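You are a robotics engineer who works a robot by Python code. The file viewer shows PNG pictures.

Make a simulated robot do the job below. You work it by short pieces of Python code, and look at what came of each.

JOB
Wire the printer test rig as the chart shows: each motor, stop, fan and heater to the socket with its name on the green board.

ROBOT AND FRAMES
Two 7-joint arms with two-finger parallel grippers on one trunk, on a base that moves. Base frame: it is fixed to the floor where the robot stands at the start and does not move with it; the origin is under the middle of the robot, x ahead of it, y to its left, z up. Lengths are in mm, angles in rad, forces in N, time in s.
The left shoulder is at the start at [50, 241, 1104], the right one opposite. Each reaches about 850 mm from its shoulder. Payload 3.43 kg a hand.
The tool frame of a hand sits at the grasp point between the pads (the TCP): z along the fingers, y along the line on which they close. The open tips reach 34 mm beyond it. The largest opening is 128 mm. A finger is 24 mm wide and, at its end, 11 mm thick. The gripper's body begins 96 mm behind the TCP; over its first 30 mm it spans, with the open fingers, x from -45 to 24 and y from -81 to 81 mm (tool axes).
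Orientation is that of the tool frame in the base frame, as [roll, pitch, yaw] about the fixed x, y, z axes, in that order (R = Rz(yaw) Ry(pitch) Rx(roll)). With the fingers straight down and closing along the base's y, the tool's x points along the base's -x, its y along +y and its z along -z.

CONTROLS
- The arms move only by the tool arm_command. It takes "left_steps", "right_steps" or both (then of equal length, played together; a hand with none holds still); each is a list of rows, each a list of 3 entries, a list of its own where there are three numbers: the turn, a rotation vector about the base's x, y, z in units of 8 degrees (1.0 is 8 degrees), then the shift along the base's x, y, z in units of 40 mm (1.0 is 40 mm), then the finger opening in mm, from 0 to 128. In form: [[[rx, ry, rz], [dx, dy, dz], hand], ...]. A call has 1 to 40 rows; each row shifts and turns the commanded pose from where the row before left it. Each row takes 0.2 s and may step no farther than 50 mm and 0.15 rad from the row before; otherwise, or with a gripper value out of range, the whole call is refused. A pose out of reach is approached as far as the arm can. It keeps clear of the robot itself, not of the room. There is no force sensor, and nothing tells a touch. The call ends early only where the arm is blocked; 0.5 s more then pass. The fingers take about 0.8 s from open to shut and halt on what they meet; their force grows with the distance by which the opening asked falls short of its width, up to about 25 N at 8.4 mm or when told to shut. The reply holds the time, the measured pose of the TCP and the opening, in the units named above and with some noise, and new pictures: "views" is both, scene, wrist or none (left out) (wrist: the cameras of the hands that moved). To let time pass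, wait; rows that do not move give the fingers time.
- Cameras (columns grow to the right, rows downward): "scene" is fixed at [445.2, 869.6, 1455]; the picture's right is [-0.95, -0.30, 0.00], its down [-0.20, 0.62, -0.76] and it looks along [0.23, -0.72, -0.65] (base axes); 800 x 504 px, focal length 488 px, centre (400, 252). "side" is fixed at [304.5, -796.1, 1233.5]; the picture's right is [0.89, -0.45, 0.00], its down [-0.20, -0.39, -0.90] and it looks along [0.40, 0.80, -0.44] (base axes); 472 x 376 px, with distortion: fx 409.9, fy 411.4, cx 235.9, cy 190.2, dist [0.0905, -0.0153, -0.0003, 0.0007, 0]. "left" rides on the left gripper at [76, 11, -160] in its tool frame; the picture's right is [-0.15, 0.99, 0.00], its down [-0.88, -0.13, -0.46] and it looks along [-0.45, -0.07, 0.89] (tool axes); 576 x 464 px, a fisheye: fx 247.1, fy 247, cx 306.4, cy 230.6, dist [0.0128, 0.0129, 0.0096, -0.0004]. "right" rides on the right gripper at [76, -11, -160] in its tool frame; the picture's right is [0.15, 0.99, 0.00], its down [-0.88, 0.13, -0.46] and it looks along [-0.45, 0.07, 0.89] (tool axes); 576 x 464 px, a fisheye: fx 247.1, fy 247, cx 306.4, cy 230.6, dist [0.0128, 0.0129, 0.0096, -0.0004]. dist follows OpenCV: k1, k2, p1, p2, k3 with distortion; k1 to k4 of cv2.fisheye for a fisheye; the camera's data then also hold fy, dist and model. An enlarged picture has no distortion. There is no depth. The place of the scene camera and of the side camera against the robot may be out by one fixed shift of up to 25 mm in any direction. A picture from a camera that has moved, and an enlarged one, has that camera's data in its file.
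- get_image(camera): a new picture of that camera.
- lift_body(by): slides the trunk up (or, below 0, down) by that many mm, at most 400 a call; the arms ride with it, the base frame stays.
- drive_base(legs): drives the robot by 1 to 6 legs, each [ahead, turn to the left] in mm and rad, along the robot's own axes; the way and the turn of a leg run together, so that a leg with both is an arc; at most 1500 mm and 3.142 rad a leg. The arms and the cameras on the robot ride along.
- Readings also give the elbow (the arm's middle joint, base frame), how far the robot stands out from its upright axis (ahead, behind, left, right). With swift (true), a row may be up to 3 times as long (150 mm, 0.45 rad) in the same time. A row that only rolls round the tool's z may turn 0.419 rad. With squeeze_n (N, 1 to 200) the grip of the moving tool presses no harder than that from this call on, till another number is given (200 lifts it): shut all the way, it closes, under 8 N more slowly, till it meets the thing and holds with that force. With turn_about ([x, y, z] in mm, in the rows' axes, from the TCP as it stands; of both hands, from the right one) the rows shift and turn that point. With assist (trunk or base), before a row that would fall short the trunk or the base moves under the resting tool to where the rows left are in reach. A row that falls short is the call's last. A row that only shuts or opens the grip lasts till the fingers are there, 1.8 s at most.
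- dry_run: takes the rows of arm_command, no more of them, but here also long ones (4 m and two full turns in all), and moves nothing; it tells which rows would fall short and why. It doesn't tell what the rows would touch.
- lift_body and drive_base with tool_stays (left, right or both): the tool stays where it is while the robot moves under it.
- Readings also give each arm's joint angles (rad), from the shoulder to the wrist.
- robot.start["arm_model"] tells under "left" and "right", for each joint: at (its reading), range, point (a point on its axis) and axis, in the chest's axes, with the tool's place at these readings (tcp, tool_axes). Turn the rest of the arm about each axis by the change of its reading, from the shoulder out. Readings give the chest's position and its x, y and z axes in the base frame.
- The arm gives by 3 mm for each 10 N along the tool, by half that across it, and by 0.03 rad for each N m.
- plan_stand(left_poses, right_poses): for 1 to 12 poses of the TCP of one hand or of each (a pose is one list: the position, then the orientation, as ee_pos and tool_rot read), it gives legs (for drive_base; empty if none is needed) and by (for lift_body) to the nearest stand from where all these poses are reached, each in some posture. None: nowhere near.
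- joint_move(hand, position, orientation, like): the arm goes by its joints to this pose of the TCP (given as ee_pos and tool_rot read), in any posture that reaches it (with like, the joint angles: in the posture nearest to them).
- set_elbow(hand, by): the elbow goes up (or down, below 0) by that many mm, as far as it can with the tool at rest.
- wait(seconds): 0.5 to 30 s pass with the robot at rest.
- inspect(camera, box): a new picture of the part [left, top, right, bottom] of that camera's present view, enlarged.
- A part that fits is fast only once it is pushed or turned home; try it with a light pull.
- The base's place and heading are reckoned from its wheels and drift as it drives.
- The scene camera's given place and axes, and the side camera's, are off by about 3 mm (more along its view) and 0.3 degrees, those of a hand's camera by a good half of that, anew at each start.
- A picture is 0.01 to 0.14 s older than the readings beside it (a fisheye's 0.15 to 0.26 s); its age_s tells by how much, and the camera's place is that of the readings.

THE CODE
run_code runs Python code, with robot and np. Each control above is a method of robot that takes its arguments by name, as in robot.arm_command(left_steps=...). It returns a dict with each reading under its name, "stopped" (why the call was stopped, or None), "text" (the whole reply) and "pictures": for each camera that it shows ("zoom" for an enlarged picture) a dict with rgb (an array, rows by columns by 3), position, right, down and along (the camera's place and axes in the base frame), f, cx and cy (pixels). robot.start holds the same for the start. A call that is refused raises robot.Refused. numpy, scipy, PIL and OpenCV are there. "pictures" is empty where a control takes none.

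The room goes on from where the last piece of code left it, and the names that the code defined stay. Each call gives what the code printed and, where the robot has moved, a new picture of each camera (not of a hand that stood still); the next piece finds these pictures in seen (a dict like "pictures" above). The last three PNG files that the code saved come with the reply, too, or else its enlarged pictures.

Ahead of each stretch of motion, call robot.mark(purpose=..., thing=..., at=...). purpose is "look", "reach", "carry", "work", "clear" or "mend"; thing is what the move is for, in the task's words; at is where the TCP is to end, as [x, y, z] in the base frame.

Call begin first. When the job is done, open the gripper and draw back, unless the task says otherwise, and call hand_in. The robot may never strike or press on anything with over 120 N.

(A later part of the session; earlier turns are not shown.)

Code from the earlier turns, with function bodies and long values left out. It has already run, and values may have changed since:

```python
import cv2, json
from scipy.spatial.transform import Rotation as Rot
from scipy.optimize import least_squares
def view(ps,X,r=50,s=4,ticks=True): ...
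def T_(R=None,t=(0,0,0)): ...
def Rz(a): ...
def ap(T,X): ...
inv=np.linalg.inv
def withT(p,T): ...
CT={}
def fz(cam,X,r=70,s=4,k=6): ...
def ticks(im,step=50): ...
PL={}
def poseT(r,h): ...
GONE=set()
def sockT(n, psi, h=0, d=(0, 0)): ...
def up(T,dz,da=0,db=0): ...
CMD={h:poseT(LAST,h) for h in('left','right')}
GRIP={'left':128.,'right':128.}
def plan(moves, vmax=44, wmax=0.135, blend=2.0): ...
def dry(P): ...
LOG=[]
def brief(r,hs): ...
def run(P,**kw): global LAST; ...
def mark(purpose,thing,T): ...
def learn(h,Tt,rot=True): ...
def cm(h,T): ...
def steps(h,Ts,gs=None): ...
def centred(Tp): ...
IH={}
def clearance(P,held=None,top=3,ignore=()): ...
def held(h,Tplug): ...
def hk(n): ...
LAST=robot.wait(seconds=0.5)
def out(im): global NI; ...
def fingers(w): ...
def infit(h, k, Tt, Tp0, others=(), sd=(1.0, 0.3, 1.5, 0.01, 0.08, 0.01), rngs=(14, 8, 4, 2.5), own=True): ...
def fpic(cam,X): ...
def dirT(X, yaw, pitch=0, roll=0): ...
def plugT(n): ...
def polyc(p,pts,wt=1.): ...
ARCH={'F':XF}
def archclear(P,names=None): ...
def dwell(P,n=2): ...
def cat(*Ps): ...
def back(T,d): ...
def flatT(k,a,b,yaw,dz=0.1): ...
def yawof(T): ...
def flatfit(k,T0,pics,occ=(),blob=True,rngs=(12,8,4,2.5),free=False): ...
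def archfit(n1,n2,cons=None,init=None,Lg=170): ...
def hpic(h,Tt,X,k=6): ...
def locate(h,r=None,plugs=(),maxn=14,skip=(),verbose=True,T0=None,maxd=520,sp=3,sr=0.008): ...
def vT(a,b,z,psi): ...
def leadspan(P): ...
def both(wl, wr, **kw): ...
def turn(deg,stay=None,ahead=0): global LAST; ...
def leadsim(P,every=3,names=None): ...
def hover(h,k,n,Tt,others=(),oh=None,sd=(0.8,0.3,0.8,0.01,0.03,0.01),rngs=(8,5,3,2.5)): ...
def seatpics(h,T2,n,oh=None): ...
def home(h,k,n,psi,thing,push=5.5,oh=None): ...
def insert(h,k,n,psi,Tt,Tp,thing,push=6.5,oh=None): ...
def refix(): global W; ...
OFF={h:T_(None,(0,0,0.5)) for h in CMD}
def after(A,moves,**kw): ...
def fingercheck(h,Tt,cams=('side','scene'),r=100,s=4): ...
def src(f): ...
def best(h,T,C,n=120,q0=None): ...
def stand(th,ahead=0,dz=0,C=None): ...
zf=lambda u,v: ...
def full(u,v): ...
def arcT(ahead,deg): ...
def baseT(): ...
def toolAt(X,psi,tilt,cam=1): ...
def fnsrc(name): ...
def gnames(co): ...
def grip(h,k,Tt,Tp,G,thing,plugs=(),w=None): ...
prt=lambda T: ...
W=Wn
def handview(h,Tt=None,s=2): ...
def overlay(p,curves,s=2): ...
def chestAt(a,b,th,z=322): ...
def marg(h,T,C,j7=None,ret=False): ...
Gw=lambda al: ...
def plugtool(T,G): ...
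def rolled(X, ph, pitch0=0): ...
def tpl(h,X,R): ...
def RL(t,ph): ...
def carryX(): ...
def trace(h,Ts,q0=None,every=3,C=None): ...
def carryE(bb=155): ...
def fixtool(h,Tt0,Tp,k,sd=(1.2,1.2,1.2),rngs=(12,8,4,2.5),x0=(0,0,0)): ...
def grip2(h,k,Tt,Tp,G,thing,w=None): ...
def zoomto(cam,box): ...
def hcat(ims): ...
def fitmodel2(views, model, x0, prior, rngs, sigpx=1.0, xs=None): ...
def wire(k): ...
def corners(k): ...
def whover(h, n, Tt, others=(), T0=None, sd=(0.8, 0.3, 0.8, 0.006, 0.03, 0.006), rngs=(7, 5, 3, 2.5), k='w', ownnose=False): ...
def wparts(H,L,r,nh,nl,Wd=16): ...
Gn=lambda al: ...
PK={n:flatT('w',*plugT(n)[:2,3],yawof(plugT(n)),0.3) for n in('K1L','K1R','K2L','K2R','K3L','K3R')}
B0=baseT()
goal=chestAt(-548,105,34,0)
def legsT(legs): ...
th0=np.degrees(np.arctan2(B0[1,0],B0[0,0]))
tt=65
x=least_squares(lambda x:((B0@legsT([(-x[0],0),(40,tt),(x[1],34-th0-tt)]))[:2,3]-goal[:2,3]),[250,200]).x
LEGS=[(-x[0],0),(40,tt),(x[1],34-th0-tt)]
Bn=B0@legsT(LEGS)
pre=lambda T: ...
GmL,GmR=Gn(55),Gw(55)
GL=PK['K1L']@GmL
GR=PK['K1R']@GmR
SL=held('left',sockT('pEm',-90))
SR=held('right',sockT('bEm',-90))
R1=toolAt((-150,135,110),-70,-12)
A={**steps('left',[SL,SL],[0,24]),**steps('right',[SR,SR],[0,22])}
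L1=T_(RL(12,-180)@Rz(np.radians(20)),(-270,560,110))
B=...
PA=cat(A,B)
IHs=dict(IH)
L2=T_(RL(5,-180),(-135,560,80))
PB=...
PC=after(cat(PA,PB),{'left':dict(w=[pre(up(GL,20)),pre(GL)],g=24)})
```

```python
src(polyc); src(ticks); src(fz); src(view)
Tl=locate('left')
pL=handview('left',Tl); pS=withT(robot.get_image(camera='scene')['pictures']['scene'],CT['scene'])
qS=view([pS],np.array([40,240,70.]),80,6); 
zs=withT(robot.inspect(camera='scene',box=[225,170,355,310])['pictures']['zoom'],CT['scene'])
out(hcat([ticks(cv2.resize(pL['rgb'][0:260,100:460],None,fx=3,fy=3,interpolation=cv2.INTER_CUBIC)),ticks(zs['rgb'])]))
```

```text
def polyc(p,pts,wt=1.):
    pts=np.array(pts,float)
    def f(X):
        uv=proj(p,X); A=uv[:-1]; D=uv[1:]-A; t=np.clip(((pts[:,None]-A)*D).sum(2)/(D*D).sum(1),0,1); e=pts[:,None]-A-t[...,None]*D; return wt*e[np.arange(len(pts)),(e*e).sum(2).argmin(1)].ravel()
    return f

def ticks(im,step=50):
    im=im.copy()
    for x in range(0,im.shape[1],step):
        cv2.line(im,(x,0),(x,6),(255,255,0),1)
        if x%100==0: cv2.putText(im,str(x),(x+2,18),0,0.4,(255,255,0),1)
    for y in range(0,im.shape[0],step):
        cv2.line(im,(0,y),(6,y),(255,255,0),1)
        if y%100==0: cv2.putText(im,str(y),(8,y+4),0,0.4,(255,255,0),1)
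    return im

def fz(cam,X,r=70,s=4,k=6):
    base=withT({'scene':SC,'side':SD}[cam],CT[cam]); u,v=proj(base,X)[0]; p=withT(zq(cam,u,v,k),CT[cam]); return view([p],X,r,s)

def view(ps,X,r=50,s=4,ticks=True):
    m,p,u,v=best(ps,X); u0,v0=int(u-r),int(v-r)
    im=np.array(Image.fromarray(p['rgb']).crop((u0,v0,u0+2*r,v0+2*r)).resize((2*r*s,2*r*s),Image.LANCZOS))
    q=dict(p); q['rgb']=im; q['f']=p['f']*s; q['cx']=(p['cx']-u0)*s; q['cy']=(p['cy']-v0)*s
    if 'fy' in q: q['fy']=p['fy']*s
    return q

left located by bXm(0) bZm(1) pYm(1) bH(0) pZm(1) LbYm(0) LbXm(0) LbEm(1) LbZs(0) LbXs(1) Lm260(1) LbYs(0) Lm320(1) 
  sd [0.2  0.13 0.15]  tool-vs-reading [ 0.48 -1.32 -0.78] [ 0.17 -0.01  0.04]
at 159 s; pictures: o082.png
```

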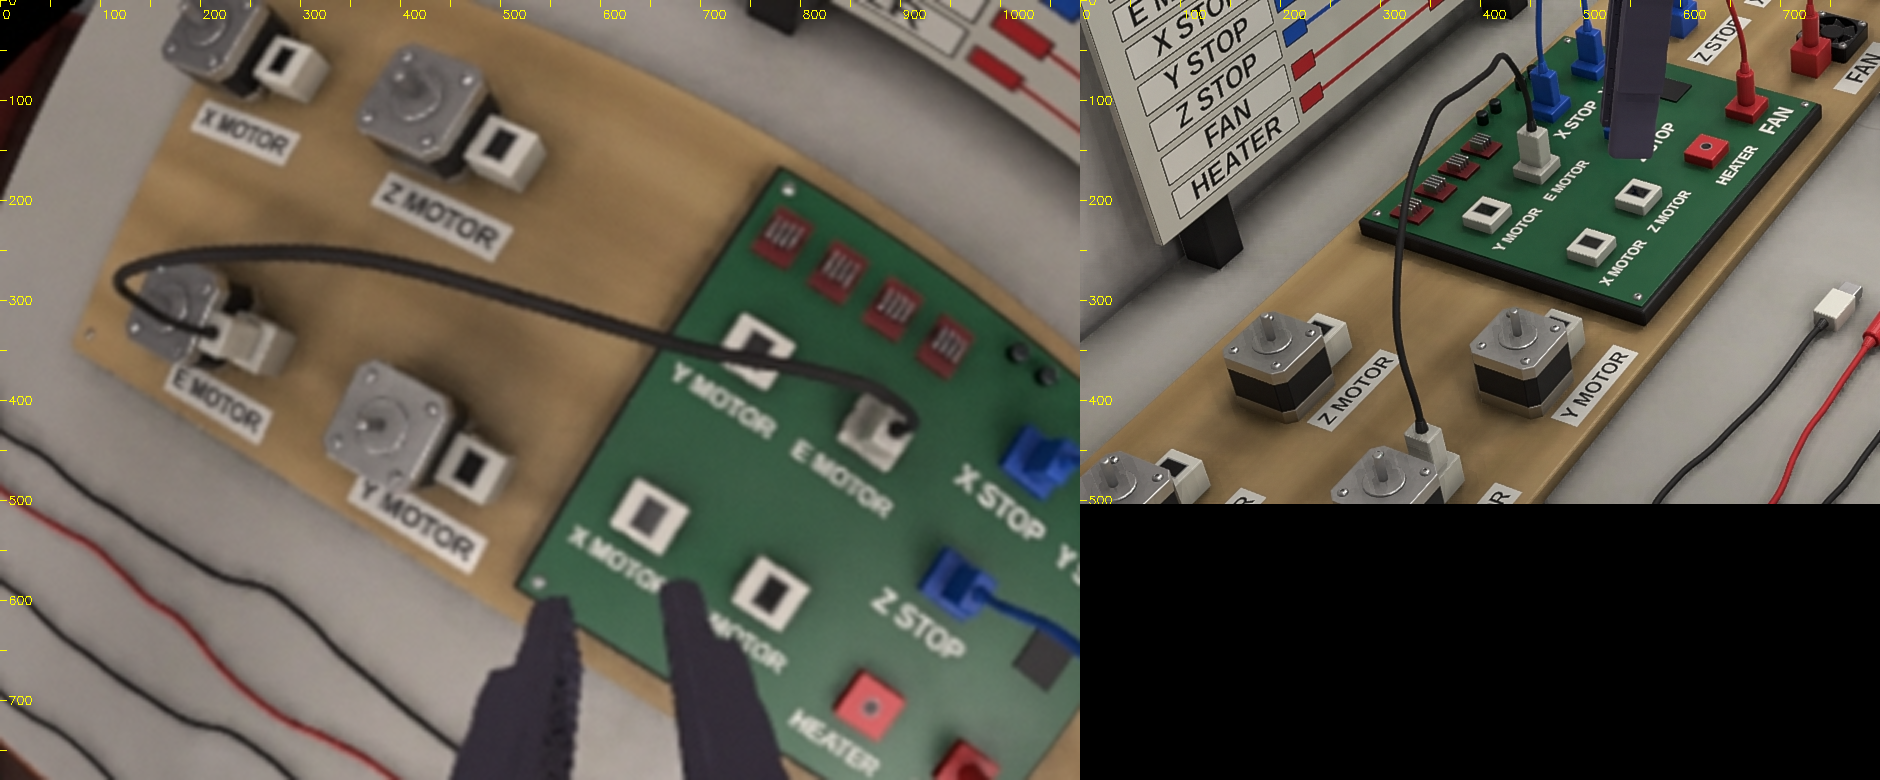

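```python
ptsL=np.array([(160,320),(120,283),(150,262),(220,252),(300,252),(400,268),(500,295),(600,320),(700,347),(800,371),(870,388),(908,410)])/3+[100,0]
ptsS=np.array([(1410,380),(1398,320),(1400,250),(1410,180),(1425,130),(1445,100),(1475,83),(1500,56),(1517,68),(1528,100)])-[1080,0]
c1,c2=polyc(pL,ptsL,1.0),polyc(zs,ptsS,0.3)
ARCH['E']=archfit('bEm','pEm',cons=lambda X:np.r_[c1(X),c2(X)]); print(np.round(ARCH['E'][::2]))
print(np.abs(c1(ARCH['E'])).max(),np.abs(c2(ARCH['E'])).max())
for n in('pXm','pZm'):
  for al in (55,45):
    for G,nm in((Gn(al),'under'),(Gw(al),'top')):
        print(n,al,nm,end=' '); archclear({'left':([W@sockT(n,-90)@G],[16])})
for n in('bXm','bZm','bYm'): print(n,end=' '); archclear({'right':([W@sockT(n,-90)@Gw(55)],[16])})
```

```text
[[ 90. 115.  30.]
 [ 89. 118.  54.]
 [ 86. 126.  77.]
 [ 80. 140.  95.]
 [ 71. 158. 108.]
 [ 62. 178. 117.]
 [ 55. 199. 124.]
 [ 49. 222. 131.]
 [ 43. 244. 136.]
 [ 37. 267. 137.]
 [ 29. 290. 134.]
 [ 21. 311. 126.]
 [ 12. 330. 114.]
 [  6. 345.  97.]
 [ -0. 354.  76.]
 [ -4. 359.  52.]
 [ -5. 360.  28.]]
0.531621114437181 0.707880350047437
pXm 55 under near arches {('l', 'E', 'body'): (16, 0)}
pXm 55 top near arches {('l', 'E', 'body'): (16, 0)}
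pXm 45 under near arches {('l', 'E', 'body'): (10, 0)}
pXm 45 top near arches {('l', 'E', 'body'): (10, 0)}
pZm 55 under near arches {('l', 'E', 'body'): (-12, 0), ('l', 'E', 'cam'): (24, 0)}
pZm 55 top near arches {('l', 'E', 'body'): (-12, 0)}
pZm 45 under near arches {('l', 'Xs', 'cam'): (28, 0), ('l', 'E', 'body'): (-17, 0), ('l', 'E', 'cam'): (14, 0), ('l', 'E', 'wrist'): (21, 0)}
pZm 45 top near arches {('l', 'E', 'body'): (-17, 0), ('l', 'E', 'wrist'): (21, 0)}
bXm near arches {('r', 'F', 'body'): (16, 0), ('r', 'F', 'wrist'): (10, 0), ('r', 'Zs', 'body'): (0, 0), ('r', 'Zs', 'wrist'): (11, 0)}
bZm near arches {('r', 'F', 'fing'): (23, 0), ('r', 'F', 'body'): (-9, 0), ('r', 'F', 'wrist'): (0, 0), ('r', 'Zs', 'fing'): (21, 0), ('r', 'Zs', 'body'): (-6, 0), ('r', 'Zs', 'wrist'): (15, 0), ('r', 'Xs', 'body'): (28, 0)}
bYm near arches {('r', 'Zs', 'fing'): (28, 0), ('r', 'Zs', 'body'): (-1, 0), ('r', 'Zs', 'wrist'): (0, 0), ('r', 'Xs', 'body'): (7, 0), ('r', 'Xs', 'wrist'): (17, 0), ('r', 'E', 'fing'): (4, 0)}
at 159 s; pictures: none, as the robot has not moved
```

```python
B0=baseT(); tt=60; x=least_squares(lambda x:((B0@legsT([(-x[0],0),(40,tt),(x[1],34-th0-tt)]))[:2,3]-goal[:2,3]),[250,200]).x
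LEGS=[(-x[0],0),(40,tt),(x[1],34-th0-tt)]; print(LEGS)
def drive(legs):
    global LAST
    r=robot.drive_base(legs=[[float(d_),float(np.radians(t_))] for d_,t_ in legs]); LAST=r; LOG.append(r)
    for h in CMD: CMD[h]=poseT(r,h)
    brief(r,CMD); B_=baseT(); print(r['stopped'],'base',B_[:2,3],np.degrees(np.arctan2(B_[1,0],B_[0,0]))); return r
mark('reach','black lead for the X MOTOR',R1)
r=drive(LEGS)
```

```text
[(np.float64(-267.72369931131624), 0), (40, 60), (np.float64(265.9955867393086), np.float64(-29.365796023469734))]
left t 165.7 rig [-253.6  551.5  108. ] err [0. 0. 0.] 0.00deg w 24.1 q [ 1.89  0.69 -1.93  1.77 -1.55  1.46  1.67] elbow [-528.  615.  393.] chest z 1106.2
right t 165.7 rig [-142.3  123.   109.5] err [0. 0. 0.] 0.00deg w 22.0 q [ 1.8   0.75 -1.76  2.15 -1.44  1.67  0.06] elbow [ -66. -115.  372.] chest z 1106.2
None base [-543.27   98.77] 32.81582669319405
at 166 s; pictures: scene, right, left, side
```

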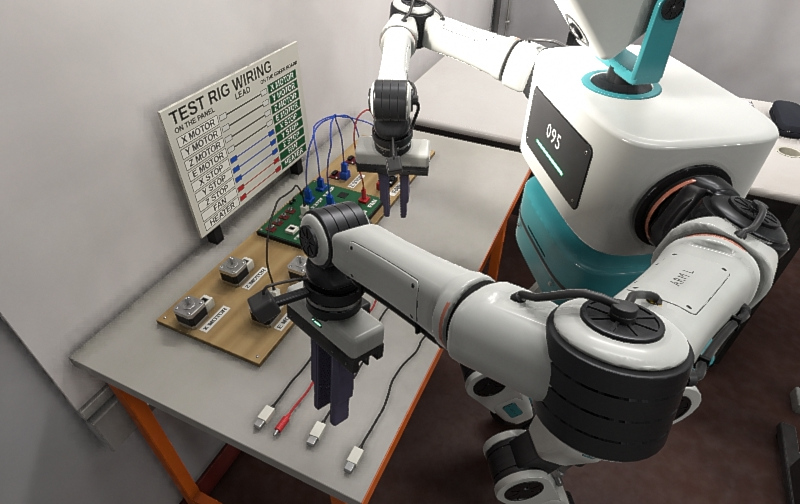

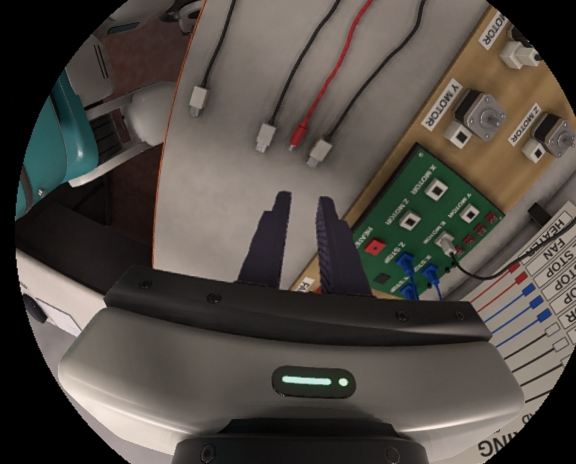

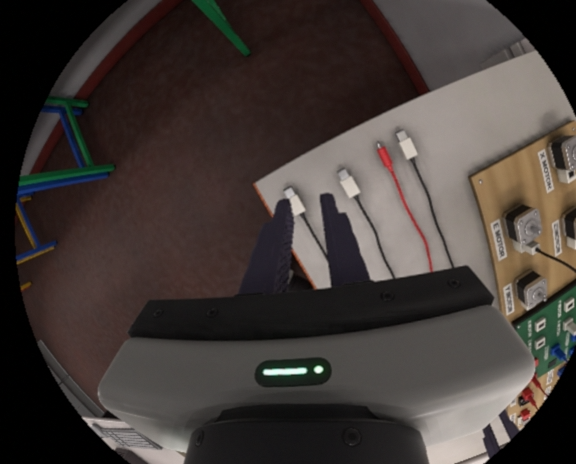

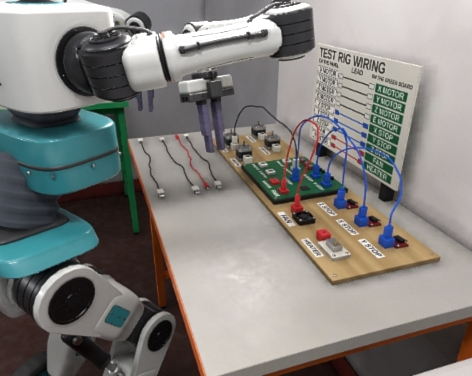

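```python
TT={h:locate(h,sp=10,sr=0.03) for h in CMD}
def framefit(TT):
    def res(x):
        Wn=W@T_(Rz(x[2]),(x[0],x[1],0)); r=[]
        for h,T in TT.items():
            A_=inv(Wn)@poseT(LAST,h); r+=list((A_[:2,3]-T[:2,3])/1.0)+[Rot.from_matrix(A_[:3,:3]@T[:3,:3].T).as_rotvec()[2]/0.003]
        return r
    s=least_squares(res,np.zeros(3),x_scale=[1,1,.002]); x=s.x; print('frame change',x[:2],np.degrees(x[2]),'res',np.round(s.fun,1)); return W@T_(Rz(x[2]),(x[0],x[1],0))
Wn=framefit(TT); out(np.zeros((8,8,3),np.uint8))
```

```text
left located by Lm380(0) Lm440(0) 
  sd [2.52 6.62 6.9 ]  tool-vs-reading [ 0.58  0.83 -0.19] [0.06 0.   0.17]
right located by pYm(1) bXm(1) bZm(0) bH(0) bYm(0) Lm260(1) LbXm(1) pZm(0) LbZm(0) LbYm(0) LbEm(0) LbZs(0) Lm320(1) LbXs(0) 
  sd [0.13 0.16 0.23]  tool-vs-reading [ 0.92 -0.23 -0.11] [0.02 0.06 0.05]
frame change [-1.21 -0.57] -0.0787647367271331 res [-0.1 -0.6 -0.5  0.1  0.6  0.2]
at 166 s; pictures: o083.png
```

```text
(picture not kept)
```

```python
W=Wn
for h in CMD: OFF[h]=T_(None,(0,0,0.5))
GL=PK['K1L']@GmL; GR=PK['K1R']@GmR
L2=T_(RL(6,-180),(-135,560,75))
P=dwell(plan({'right':dict(w=[cm('right',up(GR,22))],g=22),'left':dict(w=[L2],g=22,vmax=25)})); clearance(P); archclear(P); t=dry(P); assert 'every row' in t
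mark('reach','right plug of the black lead for the X MOTOR',GR)
run(P)
def platform(n,cams):
    # the plug on the table, from the fixed cameras
    T0=plugT(n); T0=flatT(PL[n][0],T0[0,3],T0[1,3],yawof(T0),0.2); return T0
Tt=locate('right'); X=ap(plugT('K1R'),(0,0,-8)); occ=[ap(Tt,o) for o in fingers(LAST['right_gripper_width'])]
Tp=flatfit('w',plugT('K1R'),[hpic('right',Tt,X),fpic('side',X),fpic('scene',X)],occ,blob=False,rngs=(8,5,3,2.5)); out(np.hstack(flatfit.ims))
```

```text
clearance {'r body': (43.2, 'motor pYm', 10), 'r cam': (48.9, 'panel', 10), 'r wrist': (93.6, 'motor pYm', 8), 'r fing': (23.1, 'table', 8), 'l body': (190.5, 'motor pEm', 10), 'l cam': (258.5, 'table', 10), 'l wrist': (250.4, 'shaft pEm', 6), 'l fing': (73.5, 'table', 10)}
  between hands 113
near arches {}
rows 11 | every row is in reach
right t 168.0 rig [-127.8  159.7   18.5] err [ 0.7  0.4 -0.2] 0.24deg w 22.0 q [ 1.56  0.05 -2.15  1.21 -1.2   1.98  0.16] elbow [-109.   93.  304.] chest z 1102.9
left t 168.0 rig [-135.2  561.3   77.5] err [-0.   1.4  2.5] 0.41deg w 21.9 q [ 1.71  0.34 -1.87  1.11 -1.45  1.43  1.74] elbow [-431.  564.  357.] chest z 1102.9
right located by LbXm(0) LbZm(0) LbYm(0) 
  sd [0.23 0.5  0.35]  tool-vs-reading [ 0.42 -1.05 -0.13] [-0.11  0.11 -0.29]
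plug at [-131.05  123.08  -28.29] yaw -94.2 pitch 0.4 roll -0.1
at 168 s; pictures: scene, right, left, side, o084.png
```

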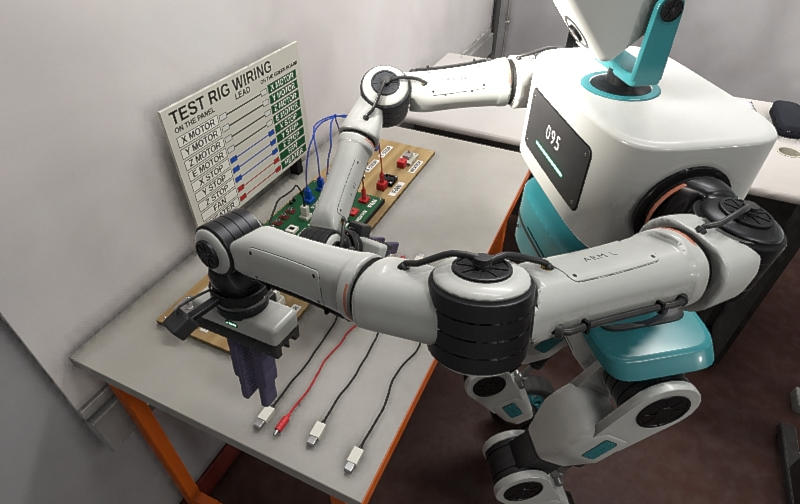

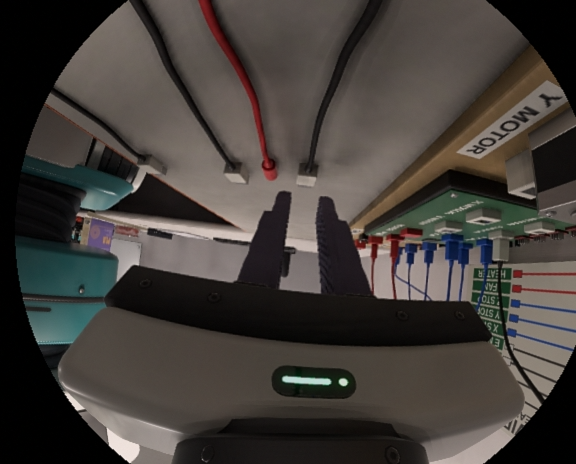

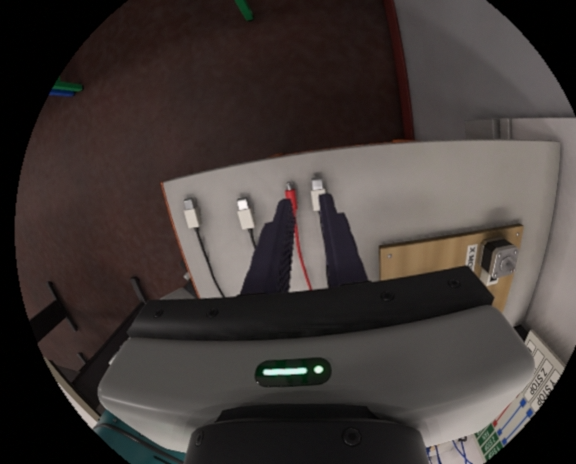

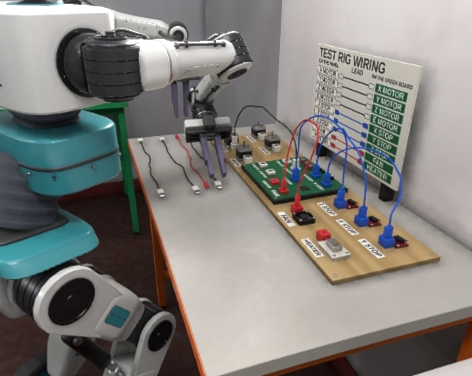

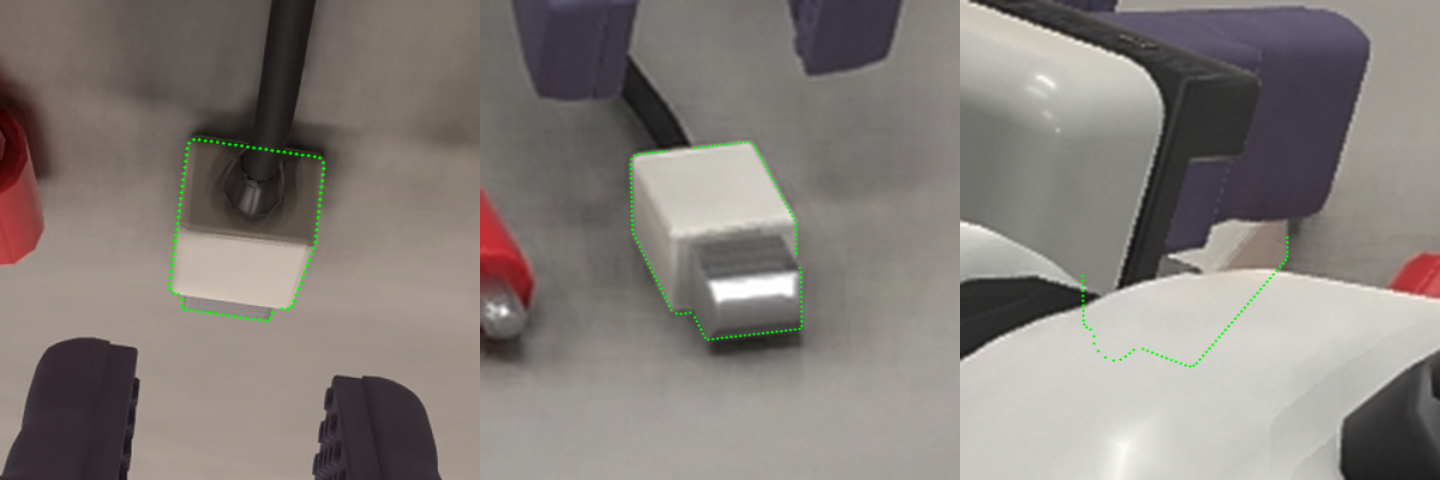

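```python
Tp=flatT('w',Tp[0,3],Tp[1,3],yawof(Tp),0.4); Tg=Tp@GmR
P=steps('right',[up(Tg,10),up(Tg,3),Tg]); clearance(P); assert 'every row' in dry(P)
def grip3(h,k,Tt,Tp,G,thing,w=None):
    learn(h,Tt); Tg=Tp@G; w=GRIP[h] if w is None else w; d=Tt[2,3]-Tg[2,3]; mark('reach',thing,Tg)
    run(steps(h,[up(Tg,d*.6),up(Tg,d*.3),up(Tg,d*.08),Tg,Tg,Tg],[w,w,w,w,w,0]) if w!=GRIP[h] else steps(h,[up(Tg,d*.45),up(Tg,d*.12),Tg,Tg,Tg],[w,w,w,w,0]))
    IH[h]=infit(h,k,Tg,centred(inv(G)),sd=(0.9,0.4,0.7,0.006,0.008,0.006),rngs=(10,6,4,2.5)); print('vs nominal',(G@IH[h])[:3,3]); out(infit.ims[0]); return Tp@inv(IH[h])
TT['right']=grip3('right','w',Tt,Tp,GmR,'right plug of the black lead for the X MOTOR'); GONE.add('K1R')
fingercheck('right',TT['right'],cams=('side',),r=60,s=6)
```

```text
clearance {'r body': (26.8, 'motor pYm', 2), 'r cam': (31.6, 'table', 2), 'r wrist': (78.0, 'motor pYm', 2), 'r fing': (1.2, 'table', 2)}
  between hands 119
rows 3 | every row is in reach
right offset [-1.04  0.56  0.36] [ 0.12 -0.03  0.07]
right t 169.6 rig [-129.8  160.1   -3.4] err [-0.3  0.7 -0.1] 0.24deg w 15.1 q [ 1.51  0.03 -2.17  1.16 -1.23  1.95  0.14] elbow [-113.   98.  292.] chest z 1102.9
in hand: change [0.59 0.13 0.18] [-0.04 -0.21  0.02] sd [0.18 0.14 0.65 0.31 0.34 0.31]
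vs nominal [0.54 0.14 0.18]
at 170 s; pictures: scene, right, side, o085.png, o086.png
```

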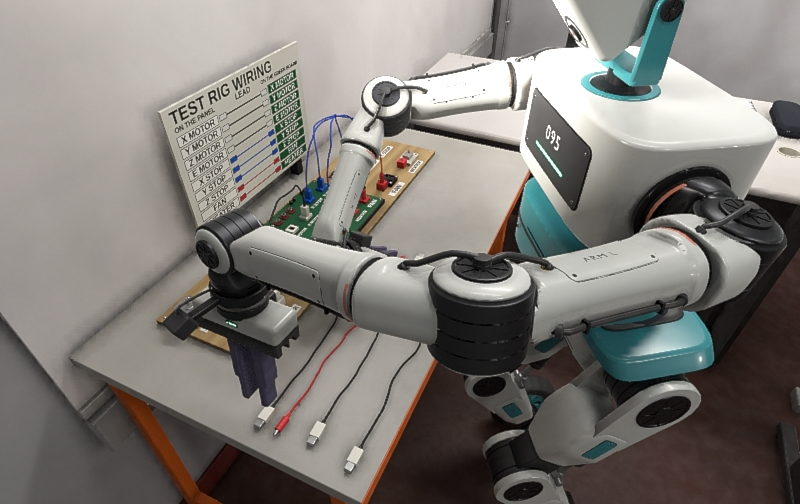

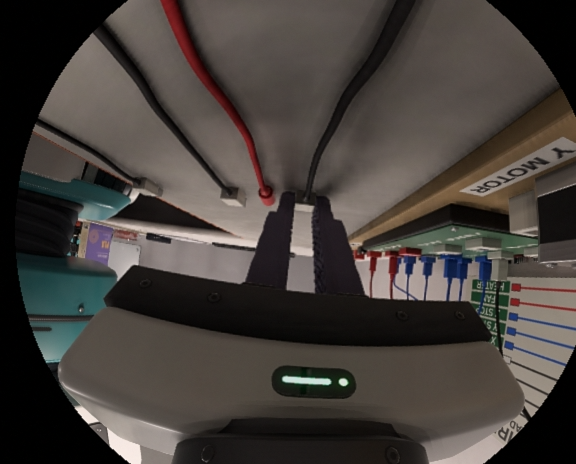

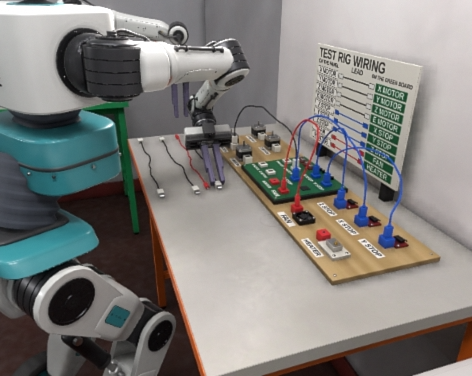

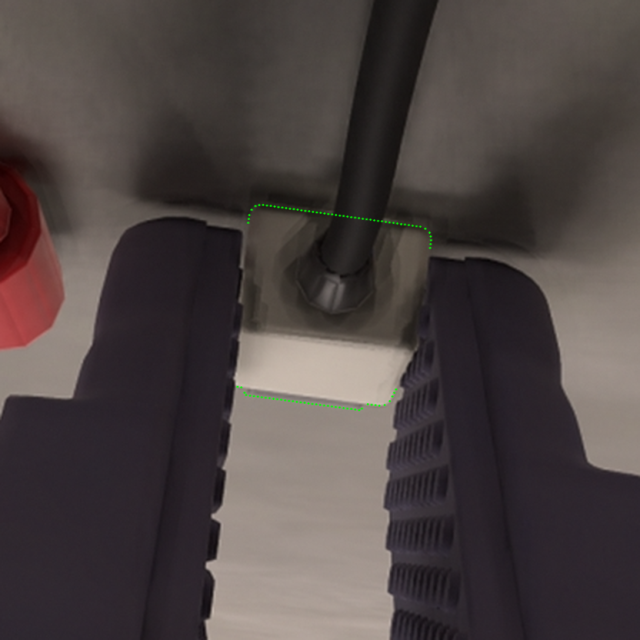

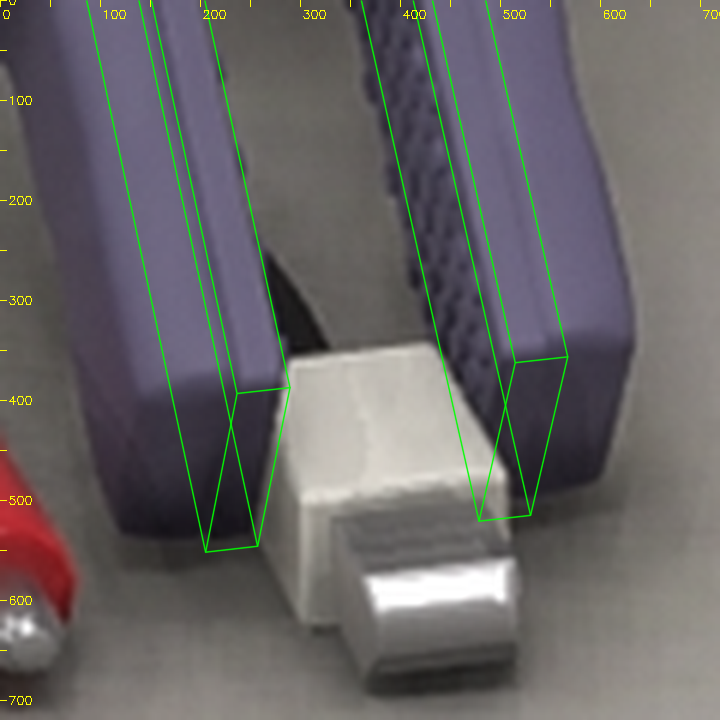

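```python
RH=held('right',dirT((-131,148,-12),-92,52)); Rm_=held('right',dirT((-131,131,-18),-94,20))
P=dwell(plan({'right':dict(w=[cm('right',Rm_),cm('right',RH)]),'left':dict(w=[cm('left',up(GL,22))],g=22,delay=4)})); clearance(P,{'right':'w'}); t=dry(P); assert 'every row' in t
mark('reach','left plug of the black lead for the X MOTOR',GL)
run(P)
Tt=locate('left',sp=1.2,sr=0.003); X=ap(plugT('K1L'),(0,0,-8)); occ=[ap(Tt,o) for o in fingers(LAST['left_gripper_width'])]
Tp=flatfit('w',plugT('K1L'),[fpic('scene',X)],occ,blob=False,rngs=(12,8,5,3,2.5)); i1=flatfit.ims[0]
Tt=fixtool('left',Tt,Tp,'w'); out(i1)
fingercheck('left',Tt,cams=('scene',),r=90,s=4)
```

```text
clearance {'r body': (30.2, 'motor pYm', 0), 'r cam': (37.5, 'panel', 0), 'r wrist': (82.4, 'motor pYm', 0), 'r fing': (2.3, 'table', 0), 'r plug': (1.6, 'table', 0), 'l body': (48.6, 'motor pEm', 14), 'l cam': (143.7, 'shaft pEm', 12), 'l wrist': (95.3, 'motor pEm', 14), 'l fing': (23.1, 'table', 12)}
  between hands 54
rows 15 | every row is in reach
right t 172.7 rig [-131.2  152.9   31. ] err [ 0.7  0.5 -0.4] 0.22deg w 15.0 q [ 1.78  0.74 -2.    2.08 -1.55  1.29  0.33] elbow [ -65. -110.  364.] chest z 1103.3
left t 172.7 rig [-122.1  531.    21.8] err [-0.1  0.5  3.1] 0.32deg w 21.9 q [ 1.6  -0.11 -2.24  1.14 -2.    1.61  2.36] elbow [-349.  455.  318.] chest z 1103.3
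left located by  
  sd [1.2 1.2 1.2]  tool-vs-reading [0. 0. 0.] [0. 0. 0.]
plug at [-121.91  565.76  -28.14] yaw 89.0 pitch -0.0 roll -0.0
tool shift [ 2.01 -0.91 -1.68]
at 173 s; pictures: scene, right, left, side, o087.png, o088.png, o089.png
```

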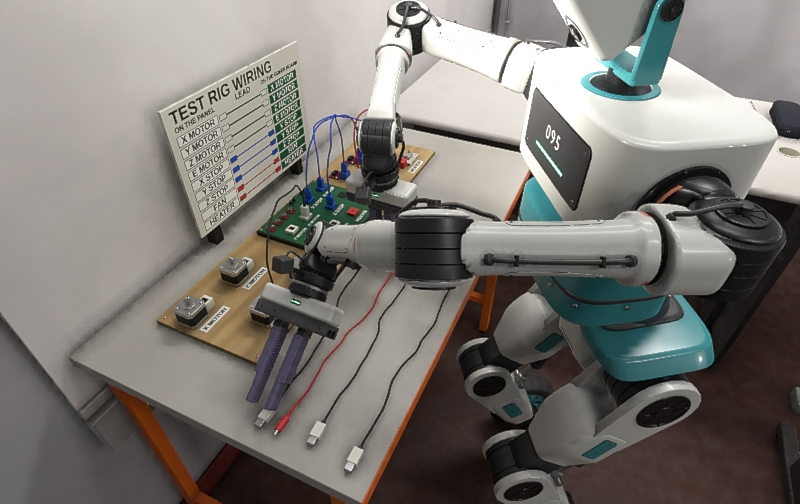

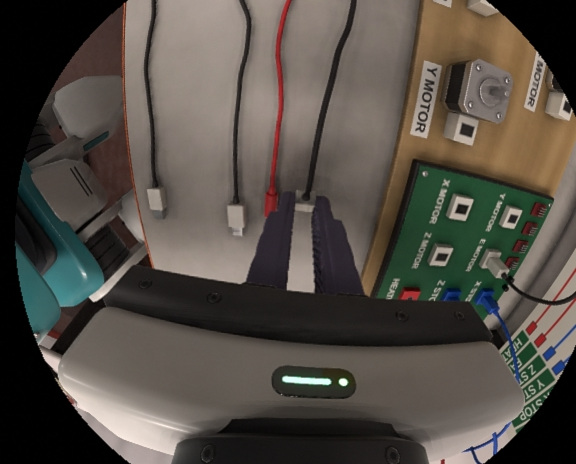

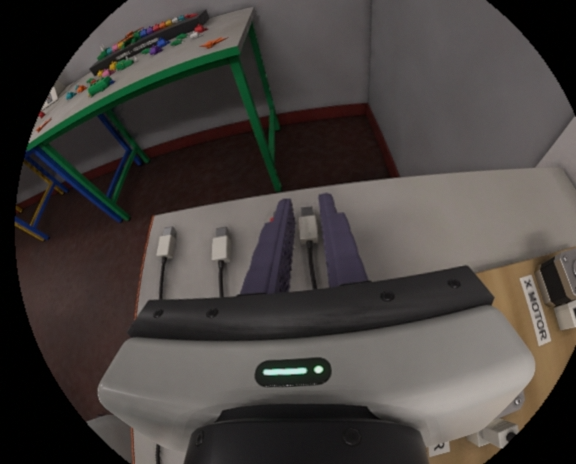

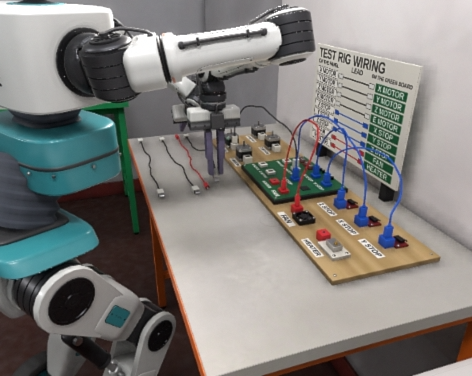

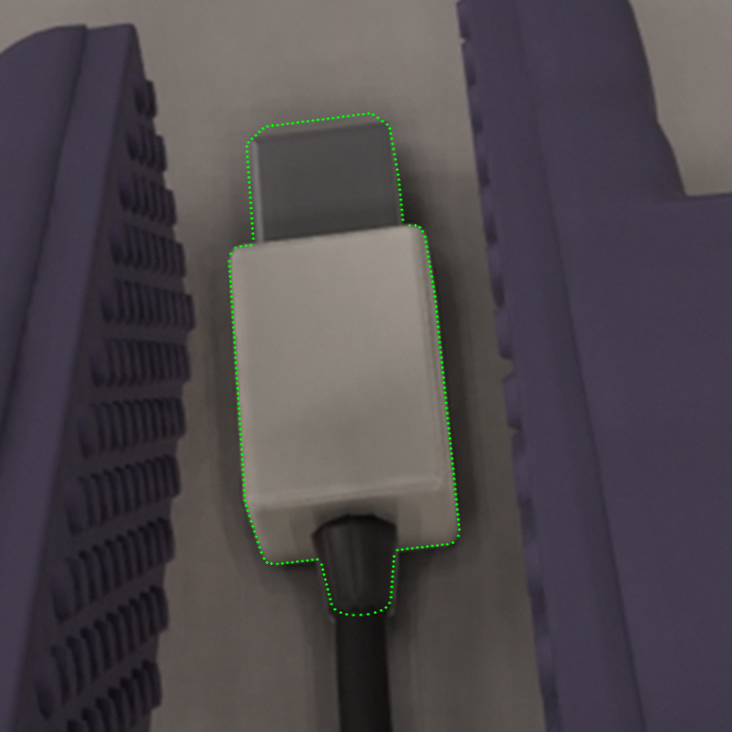

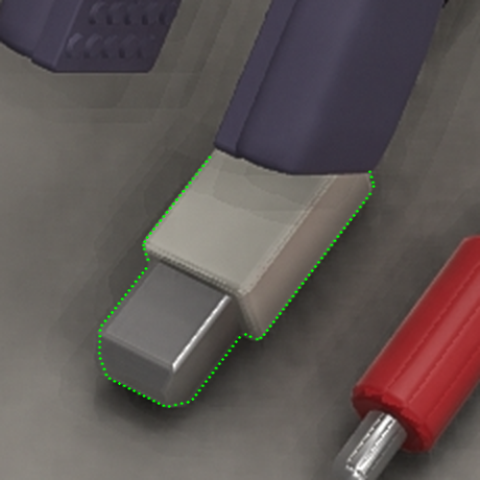

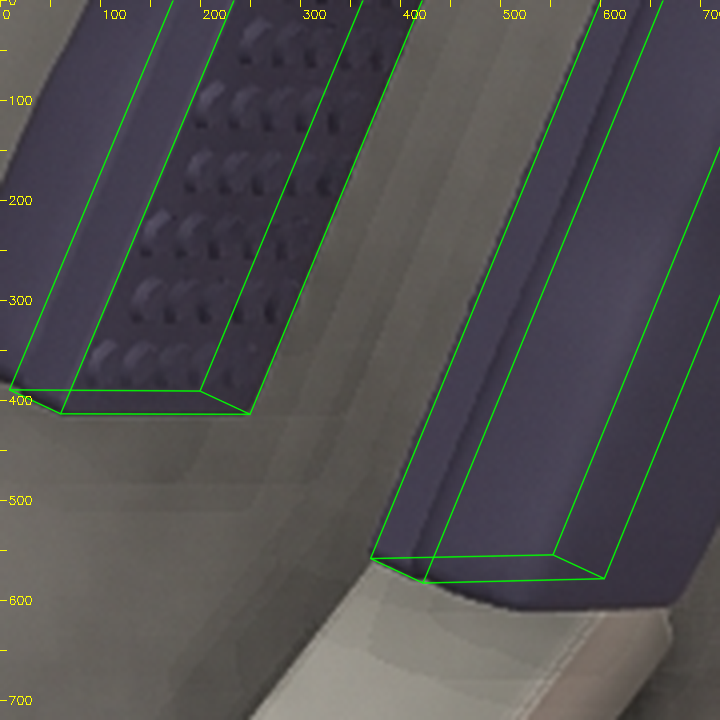

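```python
Tp=flatT('w',Tp[0,3],Tp[1,3],yawof(Tp),0.4); Tg=Tp@GmL
P=steps('left',[up(Tg,10),up(Tg,3),Tg]); clearance(P); archclear(P); assert 'every row' in dry(P)
TT['left']=grip3('left','w',Tt,Tp,GmL,'left plug of the black lead for the X MOTOR'); GONE.add('K1L')
fingercheck('left',TT['left'],cams=('scene',),r=90,s=4)
```

```text
clearance {'l body': (34.9, 'motor pEm', 2), 'l cam': (128.0, 'motor pEm', 2), 'l wrist': (82.0, 'motor pEm', 2), 'l fing': (1.2, 'table', 2)}
  between hands 66
near arches {}
rows 3 | every row is in reach
left offset [-1.89  0.42 -1.39] [-0.29  0.05 -0.13]
left t 174.2 rig [-123.4  528.5   -2.4] err [ 0.8 -1.9  2.7] 0.27deg w 15.0 q [ 1.51 -0.09 -2.2   1.11 -2.09  1.62  2.35] elbow [-350.  457.  293.] chest z 1107.2
in hand: change [0.11 0.11 0.4 ] [ 0.06 -0.01  0.01] sd [0.48 0.09 0.31 0.23 0.44 0.32]
vs nominal [0.11 0.1  0.4 ]
at 174 s; pictures: scene, left, side, o090.png, o091.png
```

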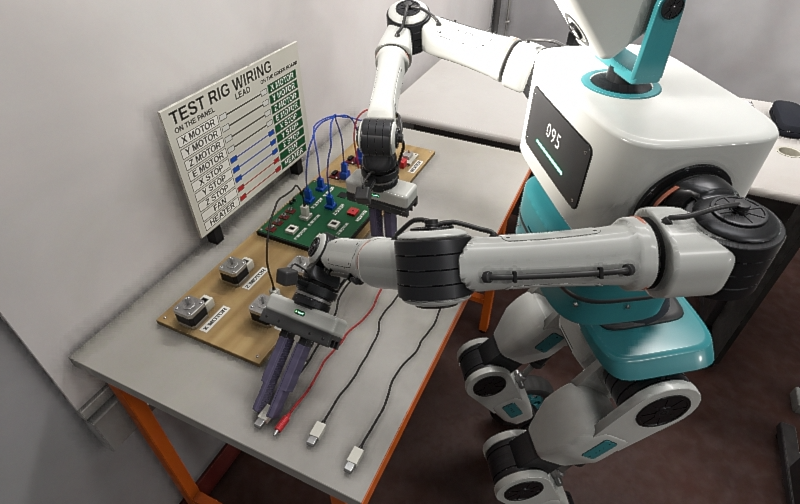

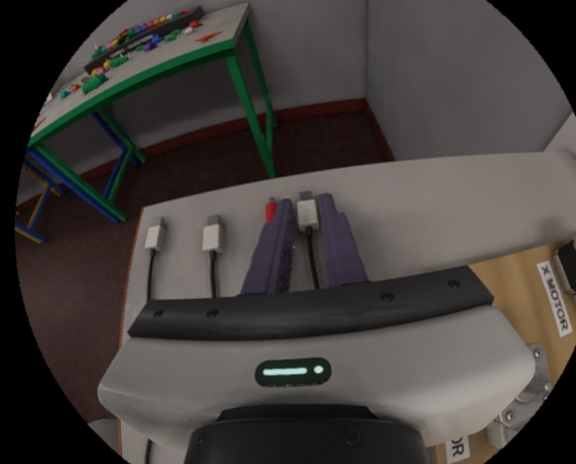

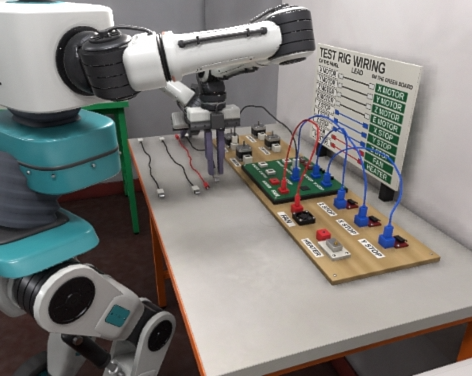

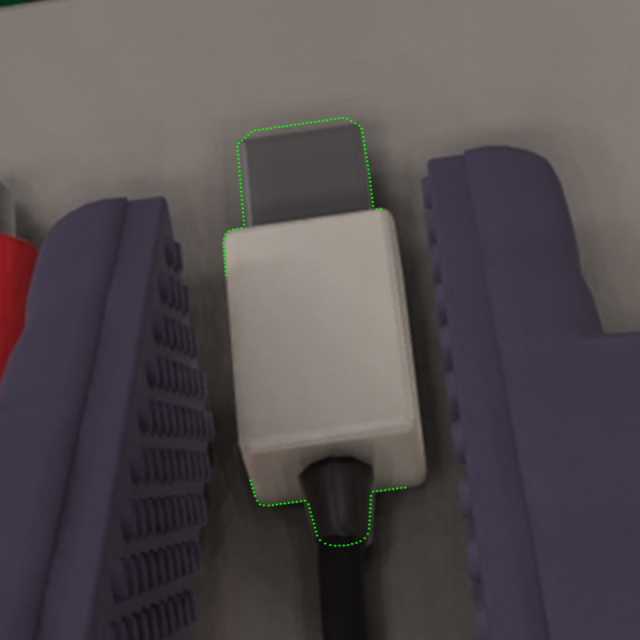

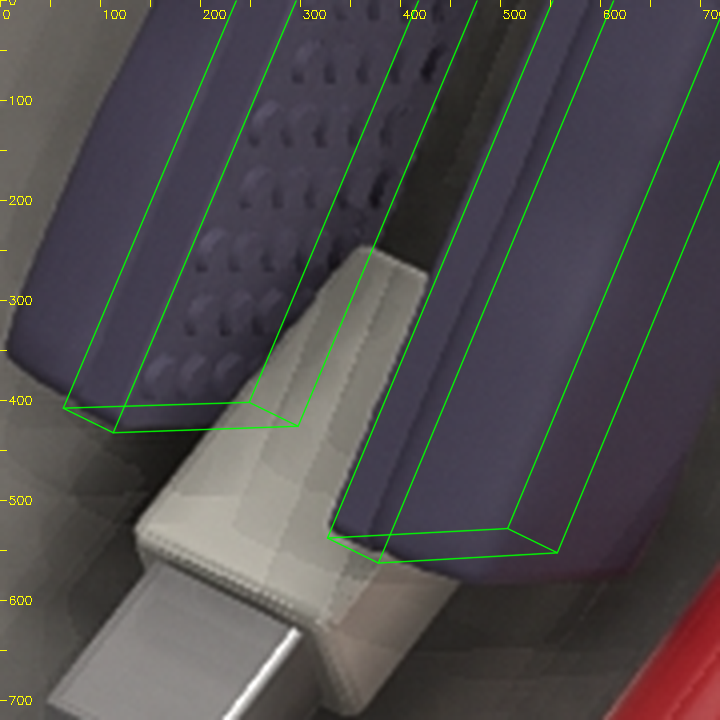

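```python
wl=[tpl('left',X,RL(t_,ph)) for X,t_,ph in(((-121,548,0),50,-174),((-112,510,45),42,-135),((-92,480,80),37,-65),((-70,462,90),35,0))]
wr=[held('right',dirT(X,-90,p_)) for X,p_ in(((-135,160,5),58),((-150,180,35),70),((-165,200,55),82),((-175,212,60),90))]
P=both(wl,wr); leadspan(P); archclear(P); clearance(P,{'left':'w','right':'w'}); dry(P)
Bn=baseT(); AH,TH=58,-36
def emu(P,AH,TH,n=10):
    # the hands' poses, seen from the base, while it turns under them
    Bn=baseT(); return {h:([W@Bn@inv(Bn@arcT(AH*s,TH*s))@inv(W)@T[-1] for s in np.arange(1,n+1)/n],[g[-1]]*n) for h,(T,g) in P.items()}
def mapped(P,AH,TH):
    Bn=baseT(); Mx=W@Bn@inv(Bn@arcT(AH,TH))@inv(W); return {h:([Mx@T_1 for T_1 in T],g) for h,(T,g) in P.items()}
def then_both(P,wl,wr):
    c0=dict(CMD)
    for h in P: CMD[h]=P[h][0][-1]
    try: return both(wl,wr)
    finally: CMD.update(c0)
wl2=[held('left',vT(a,b,z,-90)) for a,b,z in((20,445,85),(108,424,62))]+[held('left',sockT('pXm',-90,18.5))]
wr2=[held('right',vT(a,b,z,-90)) for a,b,z in((-85,205,72),(8,180,55))]+[held('right',sockT('bXm',-90,18.5))]
P2=then_both(P,wl2,wr2); leadspan(P2); leadsim(P2,2); archclear(P2); clearance(P2,{'left':'w','right':'w'})
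PP=cat(P,emu(P,AH,TH),mapped(P2,AH,TH)); dry(PP); Q=trace('left',PP['left'][0],every=8); Q=trace('right',PP['right'][0],every=8)
```

```text
span [364. 348. 334. 325. 316. 307. 299. 293. 290. 287. 285. 282. 280. 278. 276. 275. 273. 273. 273. 273. 273. 273. 273. 272. 272. 272. 272.]
near arches {}
clearance {'l body': (37.2, 'motor pEm', 0), 'l cam': (132.9, 'shaft pEm', 0), 'l wrist': (89.0, 'motor pEm', 0), 'l fing': (7.5, 'table', 0), 'l plug': (6.6, 'table', 0), 'r body': (139.0, 'motor pYm', 0), 'r cam': (165.7, 'shaft pYm', 0), 'r wrist': (205.5, 'shaft pYm', 0), 'r fing': (34.6, 'table', 0), 'r plug': (13.9, 'table', 0)}
  between hands 59
rows 27 | every row is in reach
span [271. 268. 264. 262. 263. 265. 268. 269.]
[(0, 216, {'F': 272, 'Zs': 276, 'Ys': 361, 'Xs': 330, 'E': 131}), (2, 220, {'F': 230, 'Zs': 220, 'Ys': 307, 'Xs': 271, 'E': 101}), (4, 208, {'F': 189, 'Zs': 157, 'Ys': 243, 'Xs': 201, 'E': 65}), (6, 167, {'F': 172, 'Zs': 126, 'Ys': 205, 'Xs': 160, 'E': 18}), (7, 158, {'F': 171, 'Zs': 124, 'Ys': 202, 'Xs': 158, 'E': 11})]
near arches {('l', 'E', 'body'): (20, 7), ('r', 'F', 'body'): (23, 7), ('r', 'F', 'wrist'): (23, 7), ('r', 'Zs', 'body'): (13, 7), ('r', 'Zs', 'wrist'): (21, 7)}
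clearance {'l body': (34.7, 'chart', 7), 'l cam': (75.0, 'chart', 7), 'l wrist': (61.8, 'chart', 7), 'l fing': (16.8, 'motor pXm', 7), 'l plug': (5.4, 'pXm', 7), 'r body': (88.4, 'plug bZs', 7), 'r cam': (175.0, 'chart', 7), 'r wrist': (134.9, 'plug bF', 7), 'r fing': (20.2, 'bXm', 7), 'r plug': (5.5, 'bXm', 7)}
  between hands 86
rows 45 | every row is in reach
0 [ 1.53 -0.08 -2.19  1.14 -2.07  1.61  2.32] 0.0
8 [ 1.74 -0.06 -2.05  1.23 -1.8   1.62  1.29] 0.0
16 [ 1.8  -0.11 -2.02  1.13 -1.68  1.62  0.19] 0.0
24 [ 1.8  -0.19 -2.01  0.98 -1.64  1.62 -0.91] 0.0
32 [ 1.95  0.4  -2.09  1.67 -1.59  1.69 -0.61] 0.0
40 [ 1.93  0.54 -2.17  1.51 -1.6   1.68 -0.66] 0.0
44 [ 1.71  0.32 -2.17  1.03 -1.62  1.57 -0.83] 0.0
0 [ 1.79  0.75 -2.    2.1  -1.56  1.28  0.34] 0.0
8 [ 1.83  0.97 -1.92  2.31 -1.66  1.09  0.36] 0.0
16 [ 1.81  1.08 -1.91  2.41 -1.77  0.96  0.39] 0.0
24 [ 1.76  1.15 -1.92  2.48 -1.9   0.85  0.43] 0.0
32 [ 1.72  0.66 -1.85  2.27 -1.79  0.77  0.32] 0.0
40 [ 1.63  0.37 -1.73  1.73 -1.33  0.85 -0.36] 0.0
44 [ 1.49  0.34 -1.7   1.41 -1.23  0.91 -0.71] 0.0
at 174 s; pictures: scene, side
```

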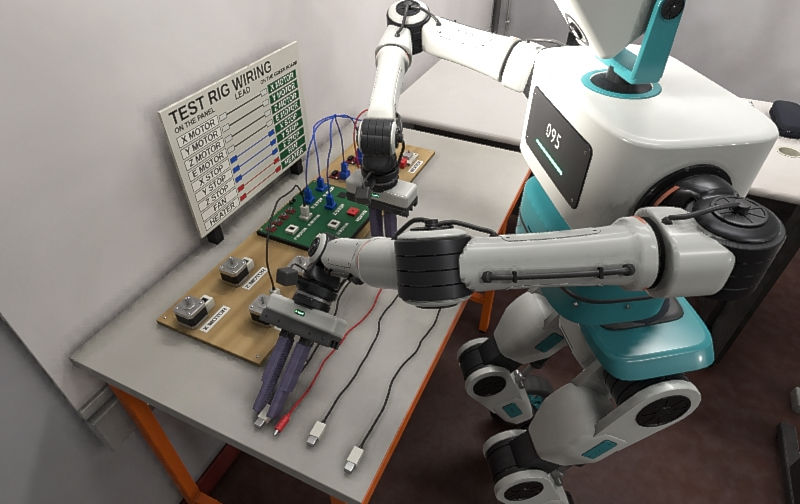

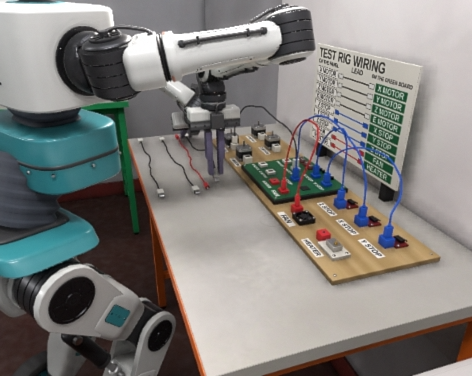

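```python
wl=[tpl('left',X,RL(t_,ph)) for X,t_,ph in(((-121,548,0),50,-174),((-108,512,45),42,-135),((-82,480,80),37,-65),((-55,462,90),35,0))]
wr=[held('right',dirT(X,-90,p_)) for X,p_ in(((-133,162,5),58),((-138,184,32),68),((-144,205,52),80),((-148,218,58),88))]
P=both(wl,wr); leadspan(P); archclear(P); clearance(P,{'left':'w','right':'w'}); assert 'every row' in dry(cat(P,emu(P,AH,TH)))
mark('carry','black lead to the X MOTOR sockets',held('left',sockT('pXm',-90,18.5)))
run(P)
```

```text
span [364. 347. 332. 322. 313. 304. 296. 290. 286. 283. 280. 277. 274. 272. 270. 267. 266. 265. 264. 264. 264. 263. 263. 262. 262. 262. 261.]
near arches {}
clearance {'l body': (37.2, 'motor pEm', 0), 'l cam': (132.9, 'shaft pEm', 0), 'l wrist': (89.0, 'motor pEm', 0), 'l fing': (7.5, 'table', 0), 'l plug': (6.6, 'table', 0), 'r body': (138.6, 'motor pYm', 0), 'r cam': (165.4, 'shaft pYm', 0), 'r wrist': (205.1, 'shaft pYm', 0), 'r fing': (34.6, 'table', 0), 'r plug': (13.9, 'table', 0)}
  between hands 47
rows 37 | every row is in reach
left t 180.1 rig [-55.  438.4 125.6] err [ 1.8 -0.2  0.7] 0.56deg w 15.0 q [ 1.77 -0.25 -2.    0.83 -1.65  1.62 -1.12] elbow [-337.  411.  375.] chest z 1107.2
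right t 180.1 rig [-148.6  198.    96.1] err [0.5 1.6 0.7] 0.39deg w 15.0 q [ 1.74  1.12 -1.87  2.37 -1.8   0.87  0.32] elbow [ -91. -219.  342.] chest z 1107.2
at 180 s; pictures: scene, right, left, side
```

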